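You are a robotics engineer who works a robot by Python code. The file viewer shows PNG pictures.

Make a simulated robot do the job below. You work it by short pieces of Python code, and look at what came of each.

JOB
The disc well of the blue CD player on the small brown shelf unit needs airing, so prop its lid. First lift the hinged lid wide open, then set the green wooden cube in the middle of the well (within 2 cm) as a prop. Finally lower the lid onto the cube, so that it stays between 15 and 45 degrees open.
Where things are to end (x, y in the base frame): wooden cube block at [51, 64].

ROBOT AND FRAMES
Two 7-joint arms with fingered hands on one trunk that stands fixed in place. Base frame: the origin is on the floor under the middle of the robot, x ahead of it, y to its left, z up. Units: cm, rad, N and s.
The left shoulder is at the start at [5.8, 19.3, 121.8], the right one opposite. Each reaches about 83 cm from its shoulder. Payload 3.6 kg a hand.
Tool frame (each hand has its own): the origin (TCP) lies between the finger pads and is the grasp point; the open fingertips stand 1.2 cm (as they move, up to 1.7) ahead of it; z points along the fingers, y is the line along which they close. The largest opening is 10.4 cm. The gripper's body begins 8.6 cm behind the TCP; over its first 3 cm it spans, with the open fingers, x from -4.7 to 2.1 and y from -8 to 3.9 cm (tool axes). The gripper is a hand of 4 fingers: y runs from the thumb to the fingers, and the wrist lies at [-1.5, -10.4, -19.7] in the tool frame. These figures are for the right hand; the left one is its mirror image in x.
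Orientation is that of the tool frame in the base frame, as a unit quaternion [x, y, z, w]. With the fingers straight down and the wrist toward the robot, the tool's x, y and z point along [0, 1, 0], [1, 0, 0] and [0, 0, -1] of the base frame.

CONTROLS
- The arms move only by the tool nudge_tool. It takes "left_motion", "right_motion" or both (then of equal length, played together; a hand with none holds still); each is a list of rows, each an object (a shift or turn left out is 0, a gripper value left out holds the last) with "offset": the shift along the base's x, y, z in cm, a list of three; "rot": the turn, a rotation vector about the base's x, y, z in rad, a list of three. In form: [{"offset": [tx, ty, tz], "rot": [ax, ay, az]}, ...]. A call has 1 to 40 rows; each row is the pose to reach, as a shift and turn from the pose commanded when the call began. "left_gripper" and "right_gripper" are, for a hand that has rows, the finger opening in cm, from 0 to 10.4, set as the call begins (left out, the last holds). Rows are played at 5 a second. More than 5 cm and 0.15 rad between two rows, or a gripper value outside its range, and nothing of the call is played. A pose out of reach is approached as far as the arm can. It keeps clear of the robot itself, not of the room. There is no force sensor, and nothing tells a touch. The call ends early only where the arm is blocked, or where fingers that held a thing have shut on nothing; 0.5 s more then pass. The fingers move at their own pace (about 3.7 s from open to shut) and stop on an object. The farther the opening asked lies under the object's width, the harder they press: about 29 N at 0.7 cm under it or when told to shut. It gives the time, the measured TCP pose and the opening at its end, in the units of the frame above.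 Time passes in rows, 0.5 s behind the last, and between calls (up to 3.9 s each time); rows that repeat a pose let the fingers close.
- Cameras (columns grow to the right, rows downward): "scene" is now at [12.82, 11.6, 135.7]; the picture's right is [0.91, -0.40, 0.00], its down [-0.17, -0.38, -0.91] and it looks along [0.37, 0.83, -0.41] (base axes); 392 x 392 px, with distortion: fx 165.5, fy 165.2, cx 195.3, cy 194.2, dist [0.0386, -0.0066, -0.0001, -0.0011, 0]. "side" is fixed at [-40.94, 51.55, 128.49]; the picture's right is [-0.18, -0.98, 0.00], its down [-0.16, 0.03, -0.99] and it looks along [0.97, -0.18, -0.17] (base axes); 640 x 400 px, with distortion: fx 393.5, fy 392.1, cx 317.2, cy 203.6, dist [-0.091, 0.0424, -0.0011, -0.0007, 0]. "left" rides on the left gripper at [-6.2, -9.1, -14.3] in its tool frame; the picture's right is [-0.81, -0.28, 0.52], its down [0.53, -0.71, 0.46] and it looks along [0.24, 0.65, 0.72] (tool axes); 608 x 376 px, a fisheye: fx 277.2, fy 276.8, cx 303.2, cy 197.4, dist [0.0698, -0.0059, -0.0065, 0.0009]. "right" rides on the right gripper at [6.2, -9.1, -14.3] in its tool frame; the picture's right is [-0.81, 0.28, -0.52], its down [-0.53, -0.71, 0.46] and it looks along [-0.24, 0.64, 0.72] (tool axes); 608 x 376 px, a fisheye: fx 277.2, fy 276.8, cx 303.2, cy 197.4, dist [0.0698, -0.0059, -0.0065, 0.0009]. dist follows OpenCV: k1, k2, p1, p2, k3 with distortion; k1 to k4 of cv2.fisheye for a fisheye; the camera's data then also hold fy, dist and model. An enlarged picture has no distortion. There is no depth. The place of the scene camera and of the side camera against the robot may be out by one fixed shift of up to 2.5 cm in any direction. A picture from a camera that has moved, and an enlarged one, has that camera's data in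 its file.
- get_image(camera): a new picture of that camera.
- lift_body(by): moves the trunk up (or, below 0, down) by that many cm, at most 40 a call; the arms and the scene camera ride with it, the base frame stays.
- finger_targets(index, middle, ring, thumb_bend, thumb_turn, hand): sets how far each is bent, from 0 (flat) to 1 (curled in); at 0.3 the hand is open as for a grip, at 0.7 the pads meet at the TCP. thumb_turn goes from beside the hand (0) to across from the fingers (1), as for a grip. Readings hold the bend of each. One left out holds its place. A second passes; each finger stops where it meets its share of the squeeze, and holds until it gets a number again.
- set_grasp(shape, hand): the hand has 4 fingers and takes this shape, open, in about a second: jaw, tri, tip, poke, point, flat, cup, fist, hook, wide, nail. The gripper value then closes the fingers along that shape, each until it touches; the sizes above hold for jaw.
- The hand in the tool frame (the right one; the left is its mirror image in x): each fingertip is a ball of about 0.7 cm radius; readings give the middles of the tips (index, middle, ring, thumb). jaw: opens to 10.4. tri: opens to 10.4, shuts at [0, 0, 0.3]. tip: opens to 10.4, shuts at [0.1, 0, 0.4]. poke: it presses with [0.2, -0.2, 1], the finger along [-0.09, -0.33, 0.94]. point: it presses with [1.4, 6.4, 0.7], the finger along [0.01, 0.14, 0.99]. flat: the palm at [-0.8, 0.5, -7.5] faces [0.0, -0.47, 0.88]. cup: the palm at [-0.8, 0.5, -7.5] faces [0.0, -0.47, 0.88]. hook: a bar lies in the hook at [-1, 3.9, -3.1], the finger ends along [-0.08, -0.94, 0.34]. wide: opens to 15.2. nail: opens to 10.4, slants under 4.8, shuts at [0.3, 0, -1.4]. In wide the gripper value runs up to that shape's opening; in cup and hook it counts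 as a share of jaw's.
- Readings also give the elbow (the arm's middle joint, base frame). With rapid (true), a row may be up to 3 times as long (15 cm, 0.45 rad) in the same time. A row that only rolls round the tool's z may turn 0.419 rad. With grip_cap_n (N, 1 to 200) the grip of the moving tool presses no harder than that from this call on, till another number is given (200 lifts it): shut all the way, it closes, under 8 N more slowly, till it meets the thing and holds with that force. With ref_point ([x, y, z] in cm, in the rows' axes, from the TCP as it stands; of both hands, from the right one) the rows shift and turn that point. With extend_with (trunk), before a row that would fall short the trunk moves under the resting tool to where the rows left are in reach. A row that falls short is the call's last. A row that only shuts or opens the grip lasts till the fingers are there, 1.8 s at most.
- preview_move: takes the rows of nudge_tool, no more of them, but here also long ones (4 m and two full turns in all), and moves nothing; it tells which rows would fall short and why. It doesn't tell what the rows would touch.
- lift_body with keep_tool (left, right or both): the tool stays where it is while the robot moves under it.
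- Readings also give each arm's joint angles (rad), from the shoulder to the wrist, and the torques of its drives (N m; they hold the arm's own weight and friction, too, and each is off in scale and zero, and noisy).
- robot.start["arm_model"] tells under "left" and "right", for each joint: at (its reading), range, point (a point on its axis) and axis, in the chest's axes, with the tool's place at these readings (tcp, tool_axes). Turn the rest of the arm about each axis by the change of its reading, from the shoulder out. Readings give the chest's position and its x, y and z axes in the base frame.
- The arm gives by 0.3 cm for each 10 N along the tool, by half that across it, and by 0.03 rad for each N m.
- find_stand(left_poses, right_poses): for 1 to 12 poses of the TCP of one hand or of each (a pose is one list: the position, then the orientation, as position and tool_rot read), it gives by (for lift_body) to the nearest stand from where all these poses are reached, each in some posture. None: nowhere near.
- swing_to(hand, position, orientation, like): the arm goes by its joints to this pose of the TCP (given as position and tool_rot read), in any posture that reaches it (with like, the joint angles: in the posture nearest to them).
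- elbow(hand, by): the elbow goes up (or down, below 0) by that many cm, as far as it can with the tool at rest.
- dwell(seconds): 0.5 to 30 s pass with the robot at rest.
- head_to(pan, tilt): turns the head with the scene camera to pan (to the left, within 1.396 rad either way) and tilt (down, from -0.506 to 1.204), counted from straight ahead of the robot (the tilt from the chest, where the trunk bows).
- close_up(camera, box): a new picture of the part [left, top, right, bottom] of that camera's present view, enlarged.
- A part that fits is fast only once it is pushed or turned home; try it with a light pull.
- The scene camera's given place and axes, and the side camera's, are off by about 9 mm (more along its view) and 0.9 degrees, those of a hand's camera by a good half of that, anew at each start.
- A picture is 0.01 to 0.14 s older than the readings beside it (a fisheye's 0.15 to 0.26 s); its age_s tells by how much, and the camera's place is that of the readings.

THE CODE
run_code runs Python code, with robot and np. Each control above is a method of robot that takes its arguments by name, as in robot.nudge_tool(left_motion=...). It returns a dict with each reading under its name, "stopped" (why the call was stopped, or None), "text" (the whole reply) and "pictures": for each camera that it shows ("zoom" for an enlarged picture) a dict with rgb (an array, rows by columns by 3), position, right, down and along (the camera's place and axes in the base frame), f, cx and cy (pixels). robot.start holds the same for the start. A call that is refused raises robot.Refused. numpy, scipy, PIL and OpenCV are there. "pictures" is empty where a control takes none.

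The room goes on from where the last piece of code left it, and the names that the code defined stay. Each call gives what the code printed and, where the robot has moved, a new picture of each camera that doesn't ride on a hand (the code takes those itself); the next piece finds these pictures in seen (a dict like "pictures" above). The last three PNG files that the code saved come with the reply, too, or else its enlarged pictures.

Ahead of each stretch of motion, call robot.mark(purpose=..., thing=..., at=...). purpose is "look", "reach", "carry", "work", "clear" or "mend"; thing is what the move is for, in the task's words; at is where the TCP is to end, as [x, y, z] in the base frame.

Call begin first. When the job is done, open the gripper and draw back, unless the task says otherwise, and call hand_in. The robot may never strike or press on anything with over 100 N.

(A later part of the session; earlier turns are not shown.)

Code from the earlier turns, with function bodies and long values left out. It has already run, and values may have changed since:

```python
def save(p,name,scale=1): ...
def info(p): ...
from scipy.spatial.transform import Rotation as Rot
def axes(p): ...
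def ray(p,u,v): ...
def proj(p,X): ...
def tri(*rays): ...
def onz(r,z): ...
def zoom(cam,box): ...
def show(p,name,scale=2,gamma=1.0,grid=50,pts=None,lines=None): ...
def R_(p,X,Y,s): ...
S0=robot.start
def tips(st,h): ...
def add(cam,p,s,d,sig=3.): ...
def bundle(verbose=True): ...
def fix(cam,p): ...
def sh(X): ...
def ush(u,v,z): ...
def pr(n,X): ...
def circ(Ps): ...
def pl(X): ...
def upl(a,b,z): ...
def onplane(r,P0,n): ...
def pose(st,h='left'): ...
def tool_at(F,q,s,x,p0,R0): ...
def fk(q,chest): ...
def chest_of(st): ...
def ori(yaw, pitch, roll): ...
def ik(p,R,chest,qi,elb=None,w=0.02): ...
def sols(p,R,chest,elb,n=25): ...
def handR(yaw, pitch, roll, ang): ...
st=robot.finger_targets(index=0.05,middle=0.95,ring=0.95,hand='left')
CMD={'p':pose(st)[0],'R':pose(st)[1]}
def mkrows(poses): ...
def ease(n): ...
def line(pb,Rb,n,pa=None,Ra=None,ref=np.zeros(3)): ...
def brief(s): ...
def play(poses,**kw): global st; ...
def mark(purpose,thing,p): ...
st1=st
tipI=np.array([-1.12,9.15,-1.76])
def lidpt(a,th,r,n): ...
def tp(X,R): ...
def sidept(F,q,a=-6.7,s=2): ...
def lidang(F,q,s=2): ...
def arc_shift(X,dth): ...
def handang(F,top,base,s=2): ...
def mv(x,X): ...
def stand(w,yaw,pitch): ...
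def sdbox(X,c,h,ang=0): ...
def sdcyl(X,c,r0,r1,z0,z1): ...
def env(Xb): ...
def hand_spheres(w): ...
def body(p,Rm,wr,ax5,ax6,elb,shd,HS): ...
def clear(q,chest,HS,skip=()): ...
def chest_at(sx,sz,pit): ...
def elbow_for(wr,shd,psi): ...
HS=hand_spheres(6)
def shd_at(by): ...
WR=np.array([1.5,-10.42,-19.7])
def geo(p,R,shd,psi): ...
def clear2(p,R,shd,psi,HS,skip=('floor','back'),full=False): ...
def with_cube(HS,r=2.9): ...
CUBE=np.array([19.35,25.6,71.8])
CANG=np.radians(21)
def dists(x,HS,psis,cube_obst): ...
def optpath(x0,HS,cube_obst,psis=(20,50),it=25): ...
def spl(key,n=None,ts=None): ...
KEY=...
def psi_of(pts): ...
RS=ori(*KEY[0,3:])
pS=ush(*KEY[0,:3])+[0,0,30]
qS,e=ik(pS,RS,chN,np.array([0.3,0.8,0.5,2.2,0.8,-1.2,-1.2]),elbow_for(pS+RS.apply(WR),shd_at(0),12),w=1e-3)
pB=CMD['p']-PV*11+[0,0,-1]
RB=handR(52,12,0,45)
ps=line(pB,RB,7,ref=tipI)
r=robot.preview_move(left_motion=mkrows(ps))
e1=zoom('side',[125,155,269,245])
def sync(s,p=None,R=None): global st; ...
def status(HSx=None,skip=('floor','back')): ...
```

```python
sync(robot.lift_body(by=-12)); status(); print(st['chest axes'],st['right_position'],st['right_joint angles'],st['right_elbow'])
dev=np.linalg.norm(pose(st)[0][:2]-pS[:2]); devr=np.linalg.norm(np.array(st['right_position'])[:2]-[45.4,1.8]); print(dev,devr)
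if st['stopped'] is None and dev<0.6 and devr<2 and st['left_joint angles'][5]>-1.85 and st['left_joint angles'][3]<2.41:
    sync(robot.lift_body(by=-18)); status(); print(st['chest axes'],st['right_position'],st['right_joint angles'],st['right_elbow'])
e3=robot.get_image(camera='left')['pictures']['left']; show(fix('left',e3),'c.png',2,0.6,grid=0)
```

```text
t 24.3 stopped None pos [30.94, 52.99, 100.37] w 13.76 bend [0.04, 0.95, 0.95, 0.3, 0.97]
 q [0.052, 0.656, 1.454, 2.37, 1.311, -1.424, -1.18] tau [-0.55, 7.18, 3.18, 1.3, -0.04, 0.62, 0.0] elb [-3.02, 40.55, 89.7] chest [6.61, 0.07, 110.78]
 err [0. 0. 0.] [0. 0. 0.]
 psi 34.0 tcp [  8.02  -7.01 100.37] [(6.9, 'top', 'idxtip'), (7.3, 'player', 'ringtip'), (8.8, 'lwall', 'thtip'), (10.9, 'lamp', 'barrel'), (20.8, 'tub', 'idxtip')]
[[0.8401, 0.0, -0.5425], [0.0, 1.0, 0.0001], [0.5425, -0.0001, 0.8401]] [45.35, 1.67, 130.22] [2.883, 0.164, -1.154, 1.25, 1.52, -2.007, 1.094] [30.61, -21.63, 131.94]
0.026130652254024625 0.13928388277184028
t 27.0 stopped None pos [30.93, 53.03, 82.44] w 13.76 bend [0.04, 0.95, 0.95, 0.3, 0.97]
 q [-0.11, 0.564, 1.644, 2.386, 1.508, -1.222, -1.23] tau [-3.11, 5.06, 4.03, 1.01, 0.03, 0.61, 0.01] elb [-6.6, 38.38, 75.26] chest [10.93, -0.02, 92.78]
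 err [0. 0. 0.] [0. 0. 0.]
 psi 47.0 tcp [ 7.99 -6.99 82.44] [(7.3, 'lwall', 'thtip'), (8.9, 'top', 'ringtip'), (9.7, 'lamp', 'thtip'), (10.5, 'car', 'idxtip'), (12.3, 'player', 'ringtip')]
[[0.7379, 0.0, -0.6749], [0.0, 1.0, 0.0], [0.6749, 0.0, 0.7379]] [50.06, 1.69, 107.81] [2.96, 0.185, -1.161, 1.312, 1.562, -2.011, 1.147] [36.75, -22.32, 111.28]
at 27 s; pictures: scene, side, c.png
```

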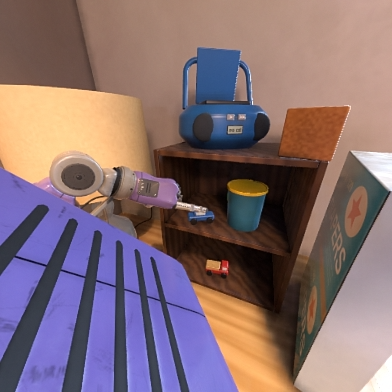

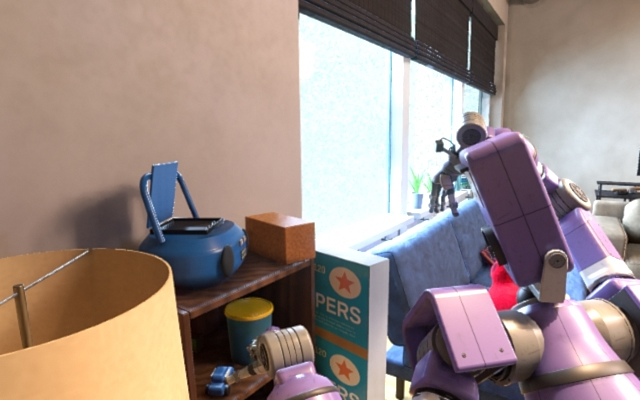

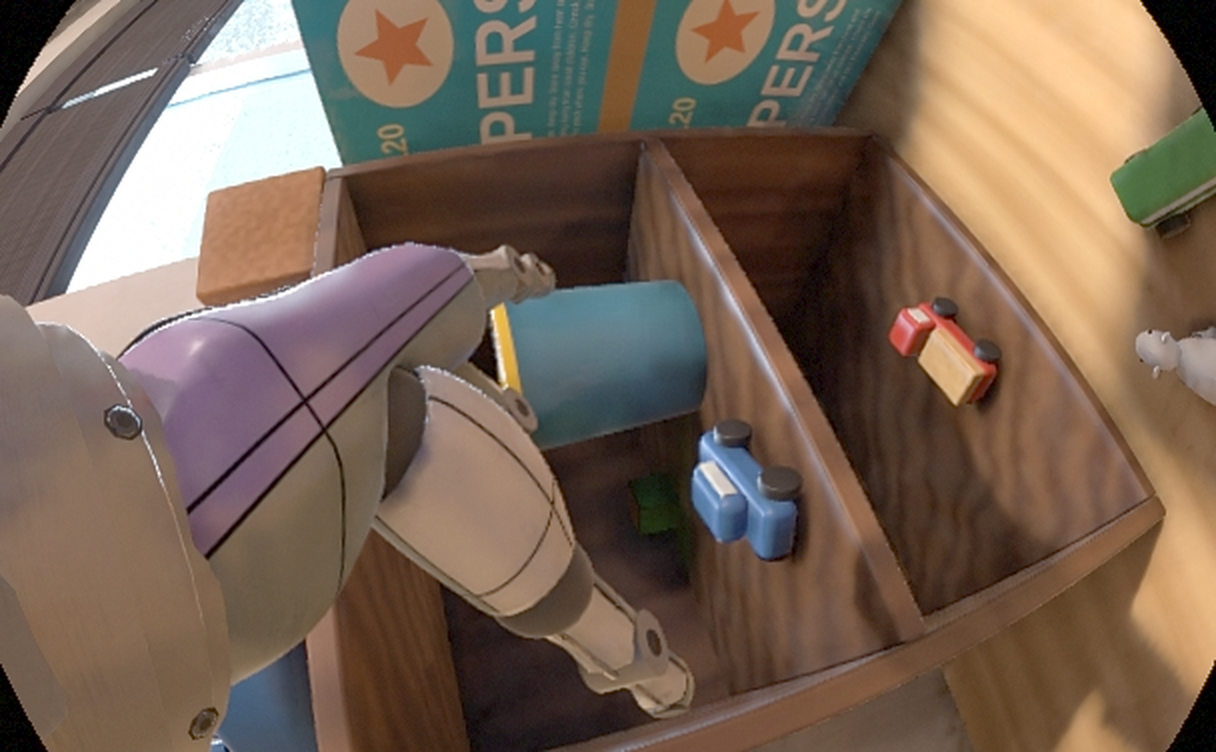

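```python
stS=st
q=np.array(S0['left_joint angles']); pa,Ra=pose(S0)
for p,R in line(pose(st1)[0],pose(st1)[1],16,pa,Ra,ref=np.array([-0.94,8.52,-1.3])): q,e=ik(p,R,chest_of(S0),q)
print(q,st1['left_joint angles'])
c=chest_of(st); qn=np.array(st['left_joint angles']); SH=fk(qn,c)[2][1]; print(SH)
for psi0 in (47,35,25,15):
    p=ush(*KEY[0,:3]); q,e=ik(p,RS,c,qn,elbow_for(p+RS.apply(WR),SH,psi0),w=1e-3); print('start',psi0,q,fk(q,c)[2][3])
    for i,x in enumerate(spl(KEY,26)):
        q,e=ik(ush(*x[:3]),ori(*x[3:]),c,q)
        if i%5==0 and i: print('  ',q,round(e,2),psi_of(fk(q,c)[2]).round(),clear(q,c,HS,('floor','back'))[:3])
def boxlines(c,h,ang):
    Rz=Rot.from_rotvec([0,0,ang]); P_=[ush(*(np.array(c)+Rz.apply(np.array([i,j,k])*h))) for i in(-1,1) for j in(-1,1) for k in(-1,1)]
    return [(P_[a],P_[b]) for a in range(8) for b in range(a) if bin(a^b).count('1')==1]
def ring(c,r,z): P_=[ush(c[0]+r*np.cos(t),c[1]+r*np.sin(t),z) for t in np.linspace(0,2*np.pi,25)]; return list(zip(P_[:-1],P_[1:]))
def model_lines(): return boxlines(CUBE,1.95,CANG)+boxlines((19.8,14.25,81.7),np.array([19.6,14.55,11.9]),0)+ring((25.55,9.6),5.1,69.8)+ring((25.55,9.6),6.3,84)+boxlines((11,5.15,73.5),np.array([2.5,1.7,1.5]),np.radians(31))
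h1=zoom('left',[250,130,470,360]); show(fix('left',h1),'a.png',2,0.5,grid=0,lines=model_lines())
h2=zoom('scene',[145,120,335,270]); show(fix('scene',h2),'b.png',3,0.5,grid=0,lines=model_lines())
h3=zoom('left',[295,220,365,290]); show(fix('left',h3),'c.png',2,0.4,grid=0)
```

```text
[-0.03  2.21 -0.02  2.13  0.72 -1.51  0.7 ] [-0.03, 2.218, -0.021, 2.119, 0.728, -1.506, 0.703]
[12.41 19.24 91.43]
start 47 [-0.11  0.56  1.64  2.39  1.51 -1.21 -1.23] [-6.46 38.27 75.19]
   [-0.01  0.67  1.38  2.27  1.13 -1.   -1.19] 0.0 49.0 [(3.4, 'lwall', 'thtip'), (4.6, 'top', 'ring'), (5.7, 'car', 'idxtip')]
   [ 0.14  0.83  1.11  2.04  0.8  -0.83 -1.11] 0.0 51.0 [(3.3, 'top', 'palm'), (3.6, 'lwall', 'thtip'), (5.0, 'lamp', 'barrel')]
   [ 0.3   1.09  0.81  1.68  0.72 -0.68 -1.05] 0.0 60.0 [(1.5, 'top', 'drum'), (2.1, 'lwall', 'barrel'), (3.1, 'lamp', 'barrel')]
   [ 0.41  1.5   0.3   1.35  1.21 -0.42 -1.02] 0.0 89.0 [(-0.5, 'top', 'barrel'), (-0.2, 'lwall', 'barrel'), (1.9, 'tub', 'palm')]
   [-0.28  1.81  0.64  1.03  2.36 -0.41 -1.59] 0.0 113.0 [(-3.3, 'top', 'barrel'), (-0.9, 'player', 'barrel'), (0.9, 'lwall', 'barrel')]
start 35 [ 0.11  0.57  1.61  2.39  1.45 -1.41 -1.25] [-2.23 38.54 71.55]
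   [ 0.21  0.64  1.35  2.27  1.1  -1.17 -1.28] 0.0 37.0 [(3.4, 'lwall', 'thtip'), (4.6, 'top', 'ring'), (5.7, 'car', 'idxtip')]
   [ 0.35  0.76  1.08  2.04  0.81 -0.95 -1.26] 0.0 40.0 [(3.3, 'top', 'palm'), (3.6, 'lwall', 'thtip'), (5.0, 'tub', 'idx')]
   [ 0.53  0.97  0.77  1.68  0.72 -0.8  -1.24] 0.0 47.0 [(1.8, 'top', 'drum'), (2.3, 'lwall', 'drum'), (3.3, 'tub', 'mid')]
   [ 0.87  1.15  0.33  1.35  1.   -0.77 -1.33] 0.0 54.0 [(0.9, 'lwall', 'barrel'), (1.9, 'tub', 'palm'), (2.0, 'top', 'drum')]
   [ 1.33  1.08  0.05  1.03  1.17 -0.98 -1.42] 0.0 45.0 [(1.7, 'tub', 'palm'), (1.8, 'top', 'drum'), (2.1, 'back', 'ring')]
start 25 [ 0.3   0.58  1.59  2.39  1.4  -1.58 -1.27] [ 1.82 38.67 69.24]
   [ 0.39  0.6   1.33  2.27  1.07 -1.31 -1.36] 0.0 28.0 [(3.4, 'lwall', 'thtip'), (4.6, 'top', 'ring'), (5.7, 'car', 'idxtip')]
   [ 0.51  0.69  1.07  2.04  0.79 -1.06 -1.39] 0.0 30.0 [(3.3, 'top', 'palm'), (3.6, 'lwall', 'thtip'), (5.0, 'tub', 'idx')]
   [ 0.7   0.87  0.78  1.68  0.7  -0.91 -1.4 ] 0.0 35.0 [(2.1, 'top', 'drum'), (2.2, 'lwall', 'drum'), (3.3, 'tub', 'mid')]
   [ 1.01  0.99  0.44  1.35  0.88 -0.92 -1.47] 0.0 38.0 [(1.9, 'top', 'drum'), (1.9, 'tub', 'palm'), (2.1, 'lwall', 'barrel')]
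   [ 1.35  0.97  0.22  1.03  1.01 -1.08 -1.48] 0.0 32.0 [(1.7, 'top', 'drum'), (1.7, 'tub', 'palm'), (2.1, 'back', 'ring')]
start 15 [ 0.48  0.58  1.57  2.39  1.35 -1.74 -1.31] [ 6.2  38.7  67.66]
   [ 0.56  0.56  1.31  2.27  1.02 -1.45 -1.44] 0.0 18.0 [(3.4, 'lwall', 'thtip'), (4.6, 'top', 'ring'), (5.7, 'car', 'idxtip')]
   [ 0.67  0.62  1.07  2.04  0.76 -1.17 -1.51] 0.0 20.0 [(3.3, 'top', 'palm'), (3.6, 'lwall', 'thtip'), (5.0, 'tub', 'idx')]
   [ 0.85  0.77  0.81  1.68  0.65 -1.   -1.55] 0.0 23.0 [(2.2, 'lwall', 'drum'), (2.2, 'top', 'drum'), (3.3, 'tub', 'mid')]
   [ 1.12  0.87  0.54  1.35  0.77 -1.03 -1.6 ] 0.0 25.0 [(1.7, 'top', 'drum'), (1.9, 'tub', 'palm'), (2.4, 'car', 'cam')]
   [ 1.4   0.88  0.37  1.03  0.85 -1.17 -1.55] 0.0 20.0 [(1.6, 'top', 'drum'), (1.7, 'tub', 'palm'), (2.0, 'car', 'barrel')]
at 27 s; pictures: a.png, b.png, c.png
```

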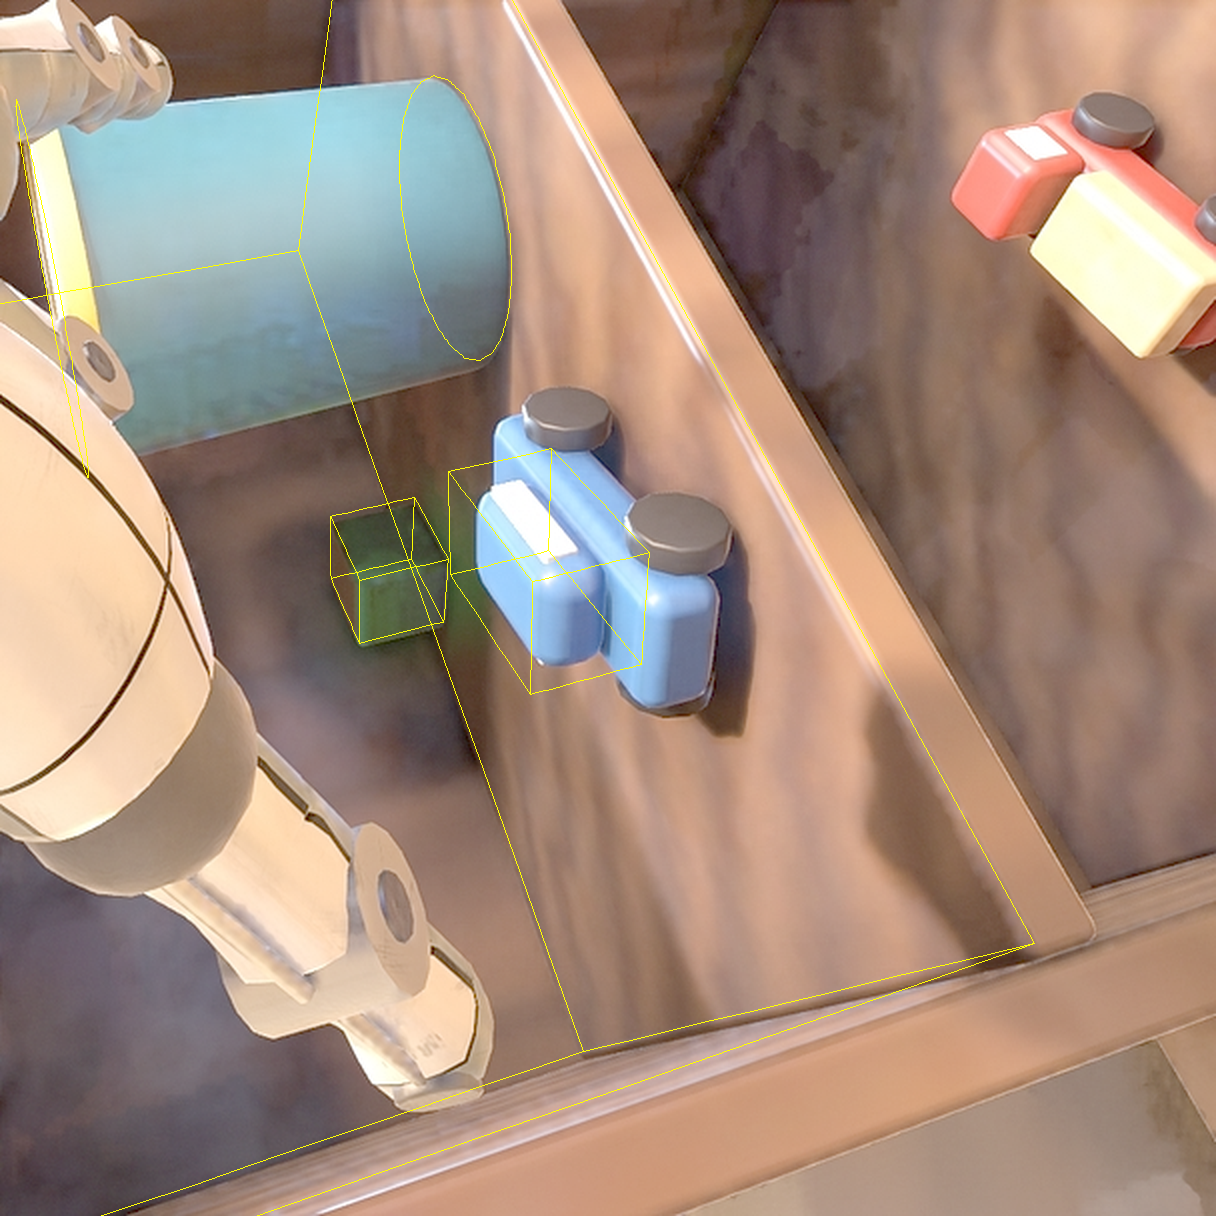

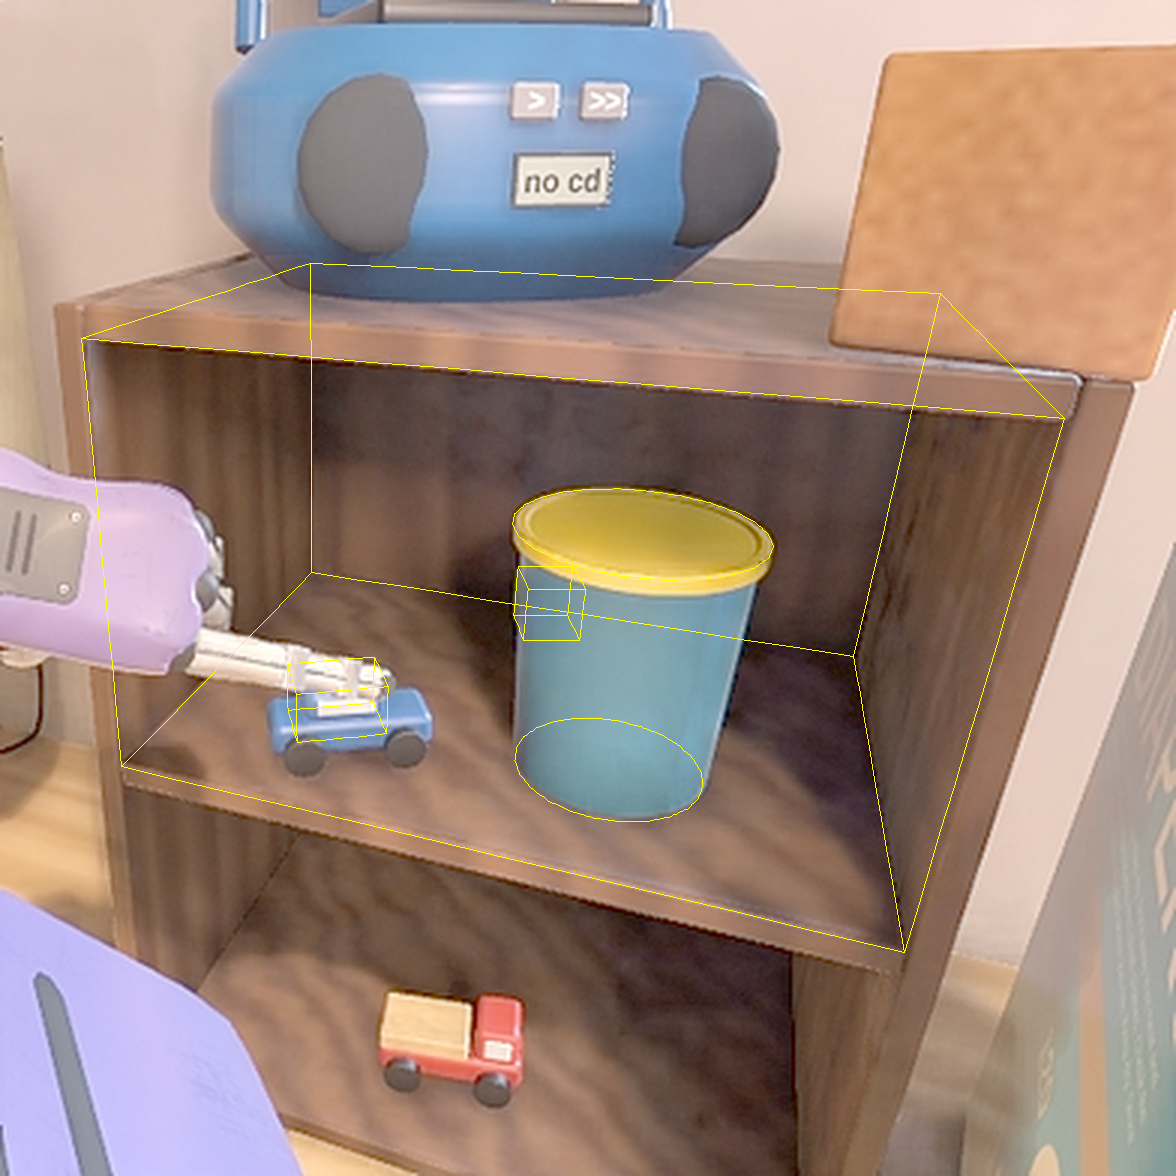

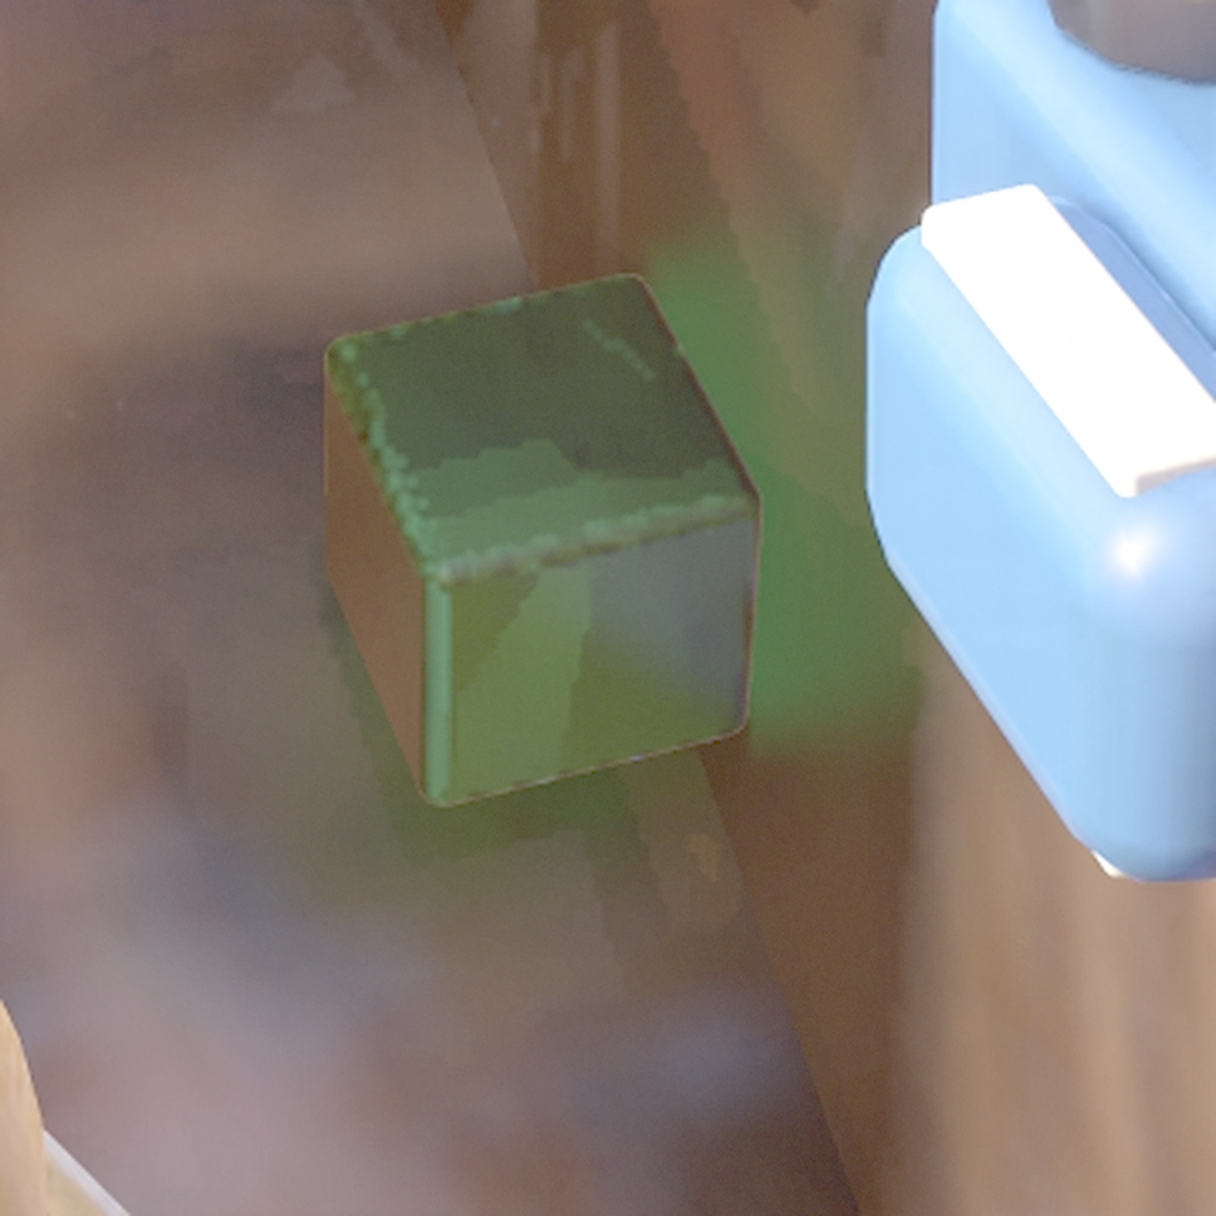

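```python
pS2=ush(*KEY[0,:3])
mark('reach','green wooden cube',ush(*KEY[-1,:3]))
pc,Rc=CMD['p'].copy(),CMD['R']
sync(robot.elbow(hand='left',by=-6.5),pc,Rc); status()
sync(robot.set_grasp(shape='tri',hand='left'),pc,Rc); print(st['left_fingertips'])
c=chest_of(st); q=np.array(st['left_joint angles'])
for i,x in enumerate(spl(KEY,26)):
    q,e=ik(ush(*x[:3]),ori(*x[3:]),c,q)
    if i%3==1: print('  ',q,round(e,2),psi_of(fk(q,c)[2]).round(),clear(q,c,HS,('floor','back'))[:3])
e3=robot.get_image(camera='left')['pictures']['left']; show(fix('left',e3),'c.png',2,0.6,grid=0)
```

```text
t 28.3 stopped None pos [30.96, 53.09, 82.24] w 13.76 bend [0.04, 0.95, 0.95, 0.3, 0.97]
 q [0.342, 0.581, 1.587, 2.386, 1.391, -1.621, -1.279] tau [-1.68, 8.04, 2.3, 1.46, 0.11, 0.61, 0.07] elb [2.9, 38.75, 68.81] chest [10.94, -0.02, 92.74]
 err [ 0.03  0.06 -0.2 ] [0. 0. 0.]
 psi 23.0 tcp [ 7.97 -6.93 82.24] [(7.3, 'lwall', 'thtip'), (8.9, 'top', 'ringtip'), (9.7, 'lamp', 'thtip'), (10.5, 'car', 'idxtip'), (12.3, 'player', 'ringtip')]
t 29.2 stopped None pos [30.98, 53.08, 82.24] w 9.87 bend [0.3, 0.36, 0.95, 0.3, 0.97]
 q [0.34, 0.581, 1.587, 2.386, 1.391, -1.621, -1.279] tau [-1.48, 7.63, 2.39, 1.31, 0.23, 0.56, 0.03] elb [2.63, 38.66, 68.81] chest [10.95, -0.02, 92.74]
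 err [ 0.05  0.05 -0.2 ] [-0.14 -0.07  0.04]
[[-0.9, 5.89, 0.17], [0.9, 5.1, 0.49], [2.48, -0.74, -5.55], [0.06, -5.93, 0.11]]
   [ 0.36  0.58  1.53  2.37  1.32 -1.56 -1.31] 0.0 23.0 [(6.0, 'lwall', 'thtip'), (7.9, 'top', 'ringtip'), (9.1, 'car', 'idxtip')]
   [ 0.41  0.59  1.38  2.3   1.12 -1.4  -1.37] 0.0 25.0 [(3.4, 'lwall', 'thtip'), (5.3, 'top', 'ring'), (6.1, 'car', 'idxtip')]
   [ 0.47  0.62  1.22  2.19  0.95 -1.24 -1.4 ] 0.0 26.0 [(3.4, 'lwall', 'thtip'), (3.7, 'top', 'palm'), (5.5, 'car', 'idxtip')]
   [ 0.55  0.68  1.07  2.04  0.79 -1.09 -1.42] 0.0 28.0 [(3.3, 'top', 'palm'), (3.6, 'lwall', 'thtip'), (5.0, 'tub', 'idx')]
   [ 0.65  0.77  0.92  1.83  0.71 -0.98 -1.43] 0.0 30.0 [(2.5, 'lwall', 'drum'), (3.2, 'top', 'drum'), (3.6, 'tub', 'idx')]
   [ 0.79  0.87  0.72  1.62  0.68 -0.91 -1.44] 0.0 33.0 [(2.4, 'top', 'drum'), (2.6, 'lwall', 'barrel'), (2.8, 'car', 'cam')]
   [ 0.97  0.95  0.52  1.41  0.8  -0.93 -1.46] 0.0 35.0 [(2.0, 'top', 'drum'), (2.2, 'lwall', 'barrel'), (2.2, 'tub', 'palm')]
   [ 1.17  0.97  0.37  1.22  0.97 -1.   -1.58] 0.0 33.0 [(1.4, 'tub', 'palm'), (1.6, 'top', 'drum'), (2.4, 'car', 'cam')]
   [ 1.36  0.95  0.26  1.03  0.97 -1.1  -1.5 ] 0.0 29.0 [(1.7, 'top', 'drum'), (1.7, 'tub', 'palm'), (2.1, 'back', 'ring')]
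at 29 s; pictures: scene, side, c.png
```

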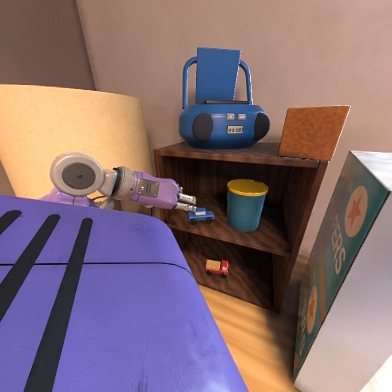

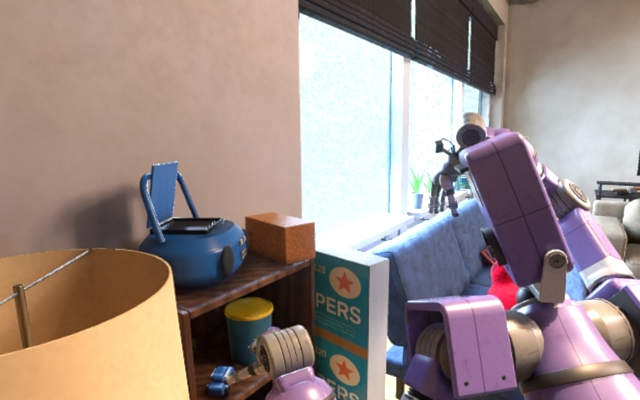

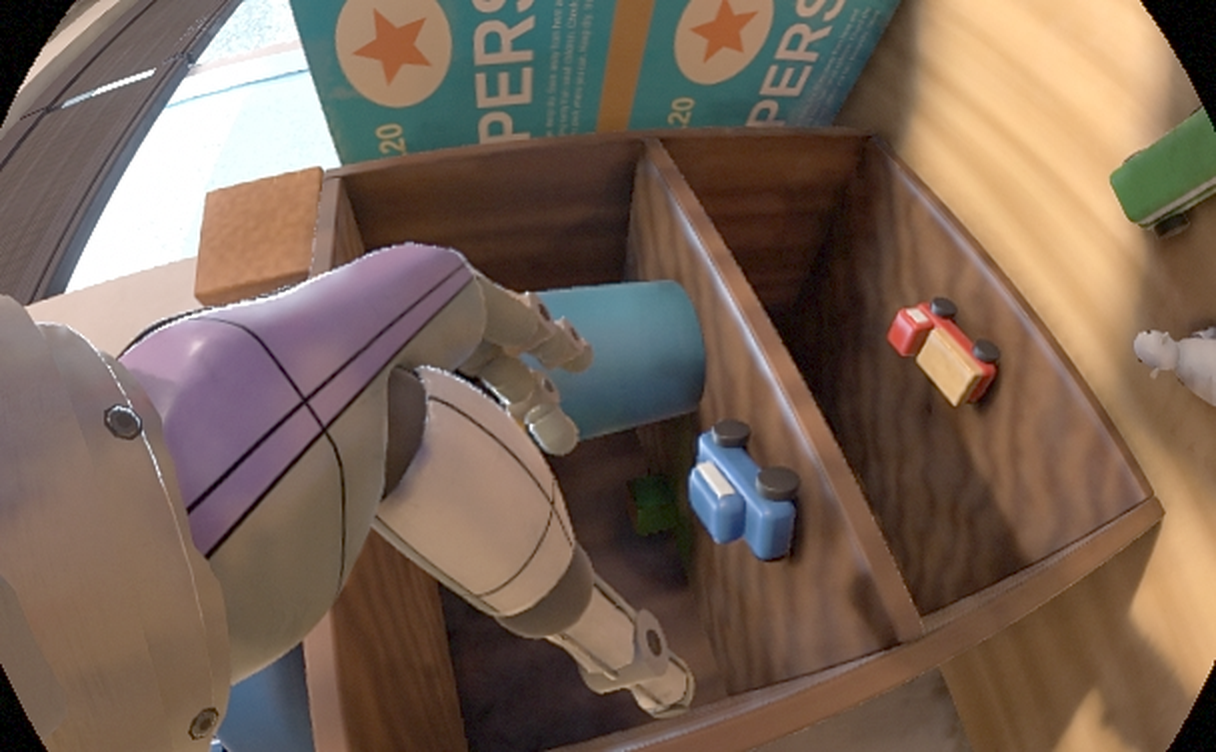

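```python
def kp(x): return (ush(*x[:3]),ori(*x[3:6]))
T1=0.74
ps=[kp(x) for x in spl(KEY,ts=ease(24)*T1)]
r=robot.preview_move(left_motion=mkrows(ps)); print(r['text'])
if 'every row is in reach' in r['text']:
    mark('reach','green wooden cube',ush(*KEY[-1,:3])); play(ps,left_gripper=6.0); status(); print(st['left_fingertips'],sh(tips(st,'left')))
    e3=robot.get_image(camera='left')['pictures']['left']; show(fix('left',e3),'a.png',2,0.6,grid=0,lines=boxlines(CUBE,1.95,CANG))
    h2=zoom('scene',[120,120,290,270]); show(fix('scene',h2),'b.png',3,0.5,grid=0)
    h3=zoom('side',[165,285,325,400]); show(fix('side',h3),'c.png',2,0.5,grid=0)
```

```text
every row is in reach
left fingertips at the last pose, as now bent (base frame): [[61.5, 67.9, 75.8], [61.4, 69.1, 77.4], [54.4, 67.2, 81.8], [51.2, 73.5, 77.8]]
t 34.6 stopped None pos [56.41, 70.78, 77.23] w 5.92 bend [0.47, 0.47, 0.95, 0.47, 1.0]
 q [0.925, 0.948, 0.553, 1.447, 0.785, -0.913, -1.449] tau [7.54, 11.81, 4.21, 3.25, 0.25, 0.63, 0.0] elb [17.92, 45.41, 75.22] chest [10.96, -0.05, 92.56]
 err [-0.05  0.09 -0.19] [ 0.09 -0.19 -0.14]
 psi 36.0 tcp [13.45 23.57 77.23] [(2.0, 'car', 'cam'), (2.0, 'lwall', 'barrel'), (2.3, 'top', 'drum'), (2.5, 'tub', 'palm'), (3.7, 'player', 'drum')]
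[[-0.92, 3.76, 0.41], [0.95, 3.72, 0.38], [2.49, -0.81, -5.52], [0.04, -3.8, 0.26]] [[16.9  24.71 75.82]
 [16.82 25.44 77.54]
 [14.42 19.6  81.76]
 [ 9.78 22.64 77.58]]
at 35 s; pictures: scene, side, a.png, b.png, c.png
```

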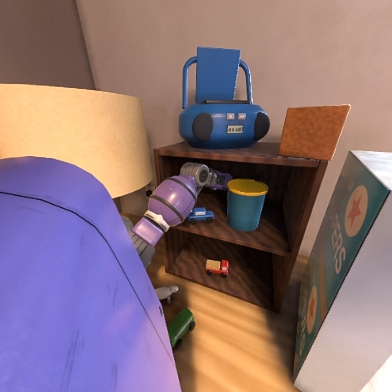

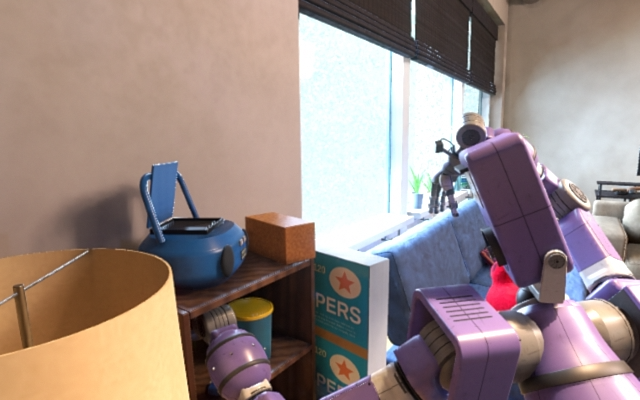

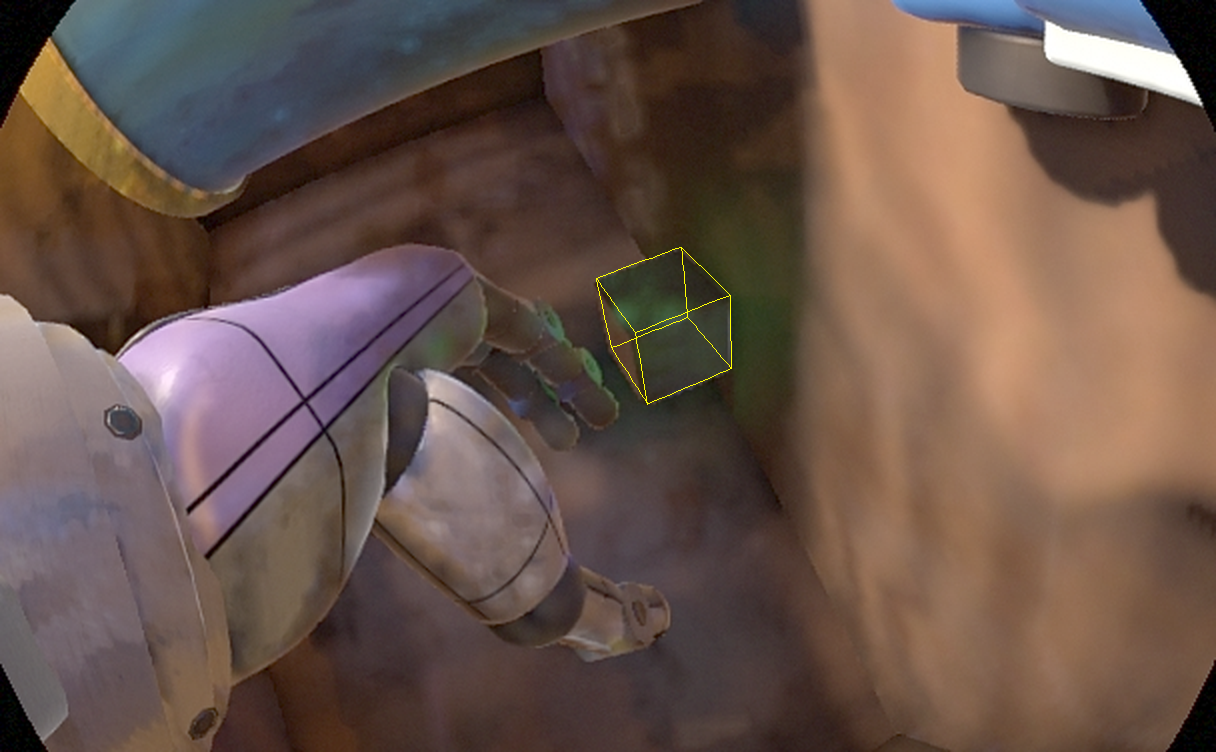

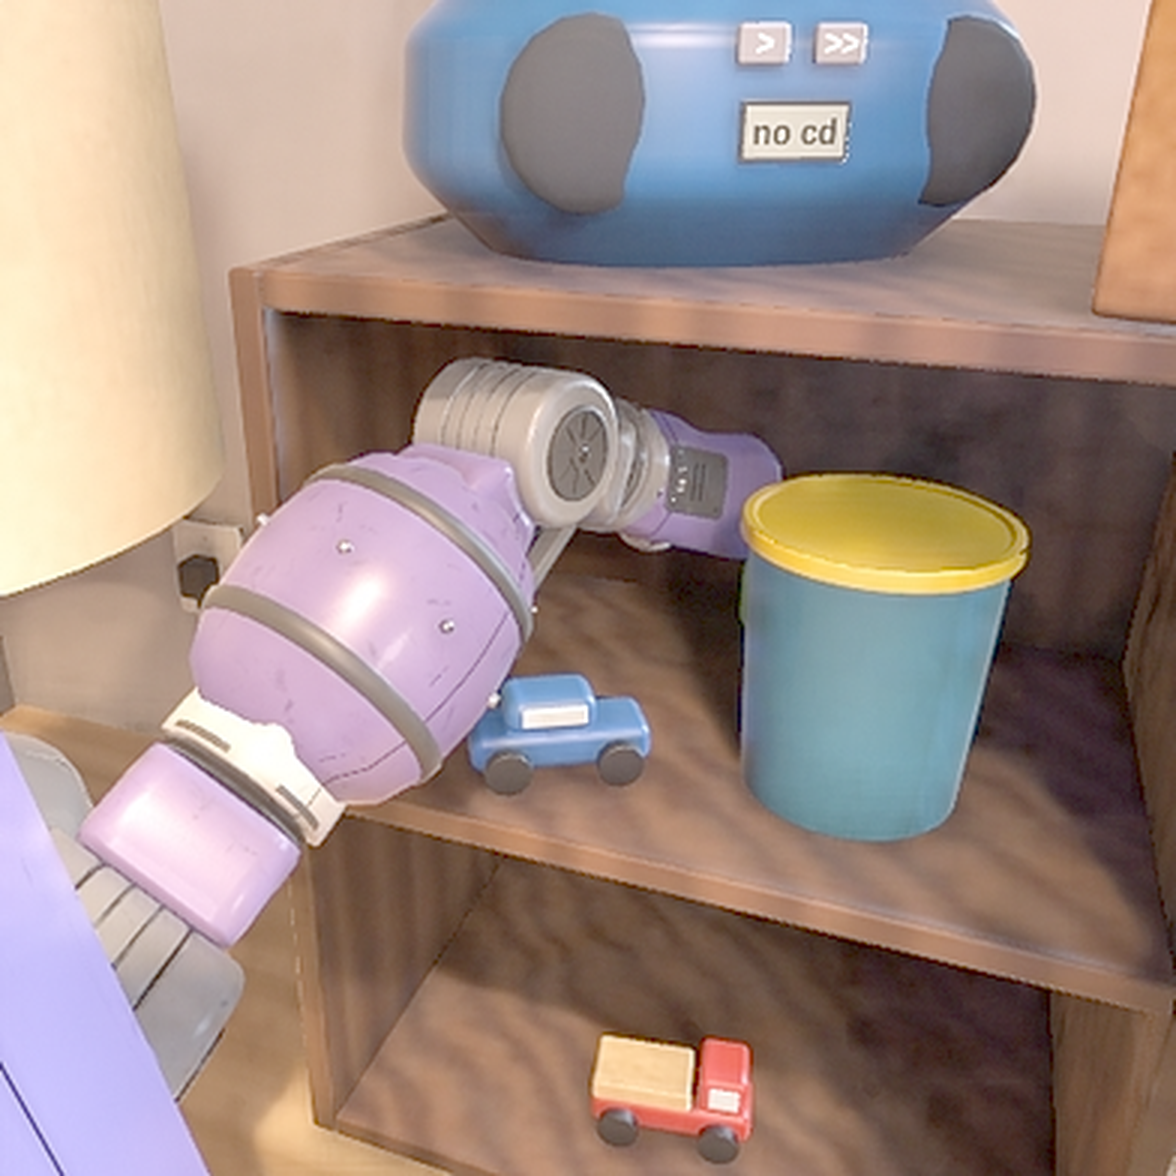

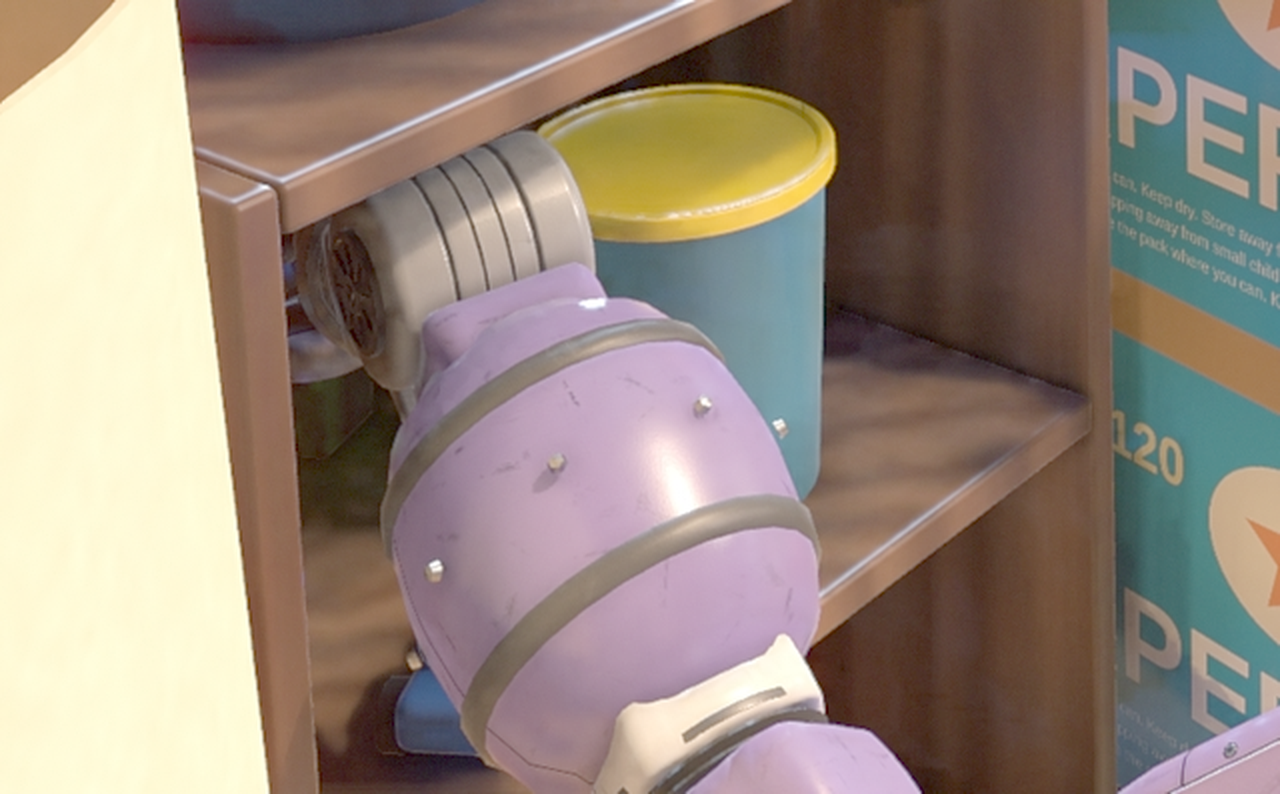

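```python
h4=zoom('left',[280,110,385,215]); show(fix('left',h4),'a.png',2,0.45,grid=0,lines=boxlines(CUBE,1.95,CANG)+[(ush(10,28.8,69.8),ush(35,28.8,69.8))])
def tri_spheres(w):
    n,C,r=hand_spheres(w); keep=[not x.startswith('ring') for x in n]; n=[x for x,k in zip(n,keep) if k]; C=C[keep].copy(); r=r[keep]
    for i,x in enumerate(n):
        if x=='idxtip': C[i,0]=-0.95
    return n+['ring']*3,np.r_[C,[[3.5,3,-8.1],[3.2,2.4,-5.9],[2.8,1.8,-3.7]]],np.r_[r,1.3,1.1,1.1]
HT=tri_spheres(6.1); ft=np.array(st['left_fingertips'])
xc=spl(KEY,ts=[T1])[0]; print(xc)
KEY2=np.array([xc,[16,24.6,76.4,61.5,27,5.5],[18.4,25.2,75.4,57,32,3],[19.3,25.3,74.2,56.5,37.5,2],[19.4,25.3,73.1,57.5,42,1.5],[19.42,25.3,72.2,59,46,1]])
q=np.array(st['left_joint angles']); c=chest_of(st)
for x in spl(KEY2,15):
    p,R=kp(x); p=p-[0,0,.2]; q,e=ik(p,R,c,q)
    print(x,'cube',(sdbox(sh(p+R.apply(HT[1])),CUBE,(2,2,2),CANG)-HT[2]).min().round(2),psi_of(fk(q,c)[2]).round(),clear(q,c,HT)[:5])
print(Rot.from_rotvec([0,0,-CANG]).apply(sh(p+R.apply(ft))-CUBE))
```

```text
[13.55 23.54 77.42 65.96 23.35  6.96]
[13.55 23.54 77.42 65.96 23.35  6.96] cube 1.33 36.0 [(2.0, 'car', 'cam'), (2.1, 'lwall', 'barrel'), (2.3, 'top', 'drum'), (2.5, 'tub', 'palm'), (2.6, 'back', 'midtip')]
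[14.22 23.87 77.14 64.76 24.21  6.65] cube 1.0 36.0 [(2.0, 'car', 'cam'), (2.1, 'lwall', 'barrel'), (2.3, 'back', 'midtip'), (2.3, 'top', 'drum'), (2.3, 'tub', 'palm')]
[14.88 24.18 76.87 63.56 25.17  6.28] cube 0.75 36.0 [(1.9, 'car', 'cam'), (2.1, 'back', 'midtip'), (2.1, 'lwall', 'barrel'), (2.1, 'tub', 'palm'), (2.3, 'top', 'drum')]
[15.53 24.44 76.6  62.37 26.2   5.85] cube 0.51 36.0 [(1.9, 'back', 'midtip'), (1.9, 'car', 'cam'), (1.9, 'tub', 'palm'), (2.2, 'lwall', 'barrel'), (2.3, 'top', 'drum')]
[16.17 24.65 76.33 61.17 27.3   5.36] cube 0.28 36.0 [(1.7, 'back', 'midtip'), (1.8, 'car', 'cam'), (1.8, 'tub', 'palm'), (2.3, 'lwall', 'barrel'), (2.3, 'top', 'drum')]
[16.85 24.85 76.09 59.78 28.44  4.72] cube 0.08 35.0 [(1.6, 'back', 'midtip'), (1.6, 'tub', 'palm'), (1.8, 'car', 'cam'), (2.2, 'top', 'drum'), (2.5, 'lwall', 'barrel')]
[17.52 25.02 75.85 58.38 29.68  4.  ] cube -0.12 35.0 [(1.4, 'back', 'midtip'), (1.4, 'tub', 'palm'), (1.8, 'car', 'cam'), (2.1, 'top', 'drum'), (2.6, 'lwall', 'barrel')]
[18.12 25.15 75.58 57.32 31.09  3.32] cube -0.24 34.0 [(1.3, 'back', 'midtip'), (1.3, 'tub', 'palm'), (1.9, 'car', 'cam'), (2.1, 'top', 'drum'), (2.8, 'lwall', 'barrel')]
[18.59 25.22 75.24 56.87 32.75  2.81] cube 0.05 34.0 [(1.1, 'tub', 'palm'), (1.3, 'back', 'midtip'), (1.9, 'car', 'cam'), (2.0, 'top', 'drum'), (3.0, 'lwall', 'barrel')]
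[19.02 25.27 74.79 56.62 34.88  2.39] cube 0.38 33.0 [(1.1, 'tub', 'palm'), (1.2, 'back', 'midtip'), (1.9, 'top', 'drum'), (2.0, 'car', 'cam'), (2.9, 'floor', 'idxtip')]
[19.28 25.3  74.28 56.5  37.16  2.05] cube 0.59 33.0 [(1.1, 'back', 'midtip'), (1.1, 'tub', 'palm'), (1.9, 'top', 'drum'), (2.1, 'car', 'cam'), (2.5, 'floor', 'idxtip')]
[19.36 25.3  73.75 56.75 39.36  1.78] cube 0.67 32.0 [(1.1, 'back', 'midtip'), (1.3, 'tub', 'palm'), (1.9, 'top', 'drum'), (2.0, 'floor', 'idxtip'), (2.2, 'car', 'cam')]
[19.4  25.3  73.2  57.38 41.58  1.55] cube 0.73 32.0 [(1.0, 'back', 'midtip'), (1.4, 'floor', 'idxtip'), (1.4, 'tub', 'palm'), (1.9, 'top', 'drum'), (2.2, 'car', 'barrel')]
[19.41 25.3  72.69 58.09 43.79  1.28] cube 0.77 31.0 [(0.9, 'floor', 'idxtip'), (1.0, 'back', 'midtip'), (1.6, 'tub', 'palm'), (1.9, 'top', 'drum'), (2.2, 'car', 'barrel')]
[19.42 25.3  72.2  59.   46.    1.  ] cube 0.8 31.0 [(0.5, 'floor', 'idxtip'), (0.9, 'back', 'midtip'), (1.7, 'tub', 'flange'), (2.0, 'top', 'drum'), (2.1, 'car', 'barrel')]
[[ 3.62 -1.18 -0.78]
 [ 3.78  0.13  0.54]
 [-1.05 -2.23  5.91]
 [-3.78  0.41  0.09]]
at 35 s; pictures: a.png
```

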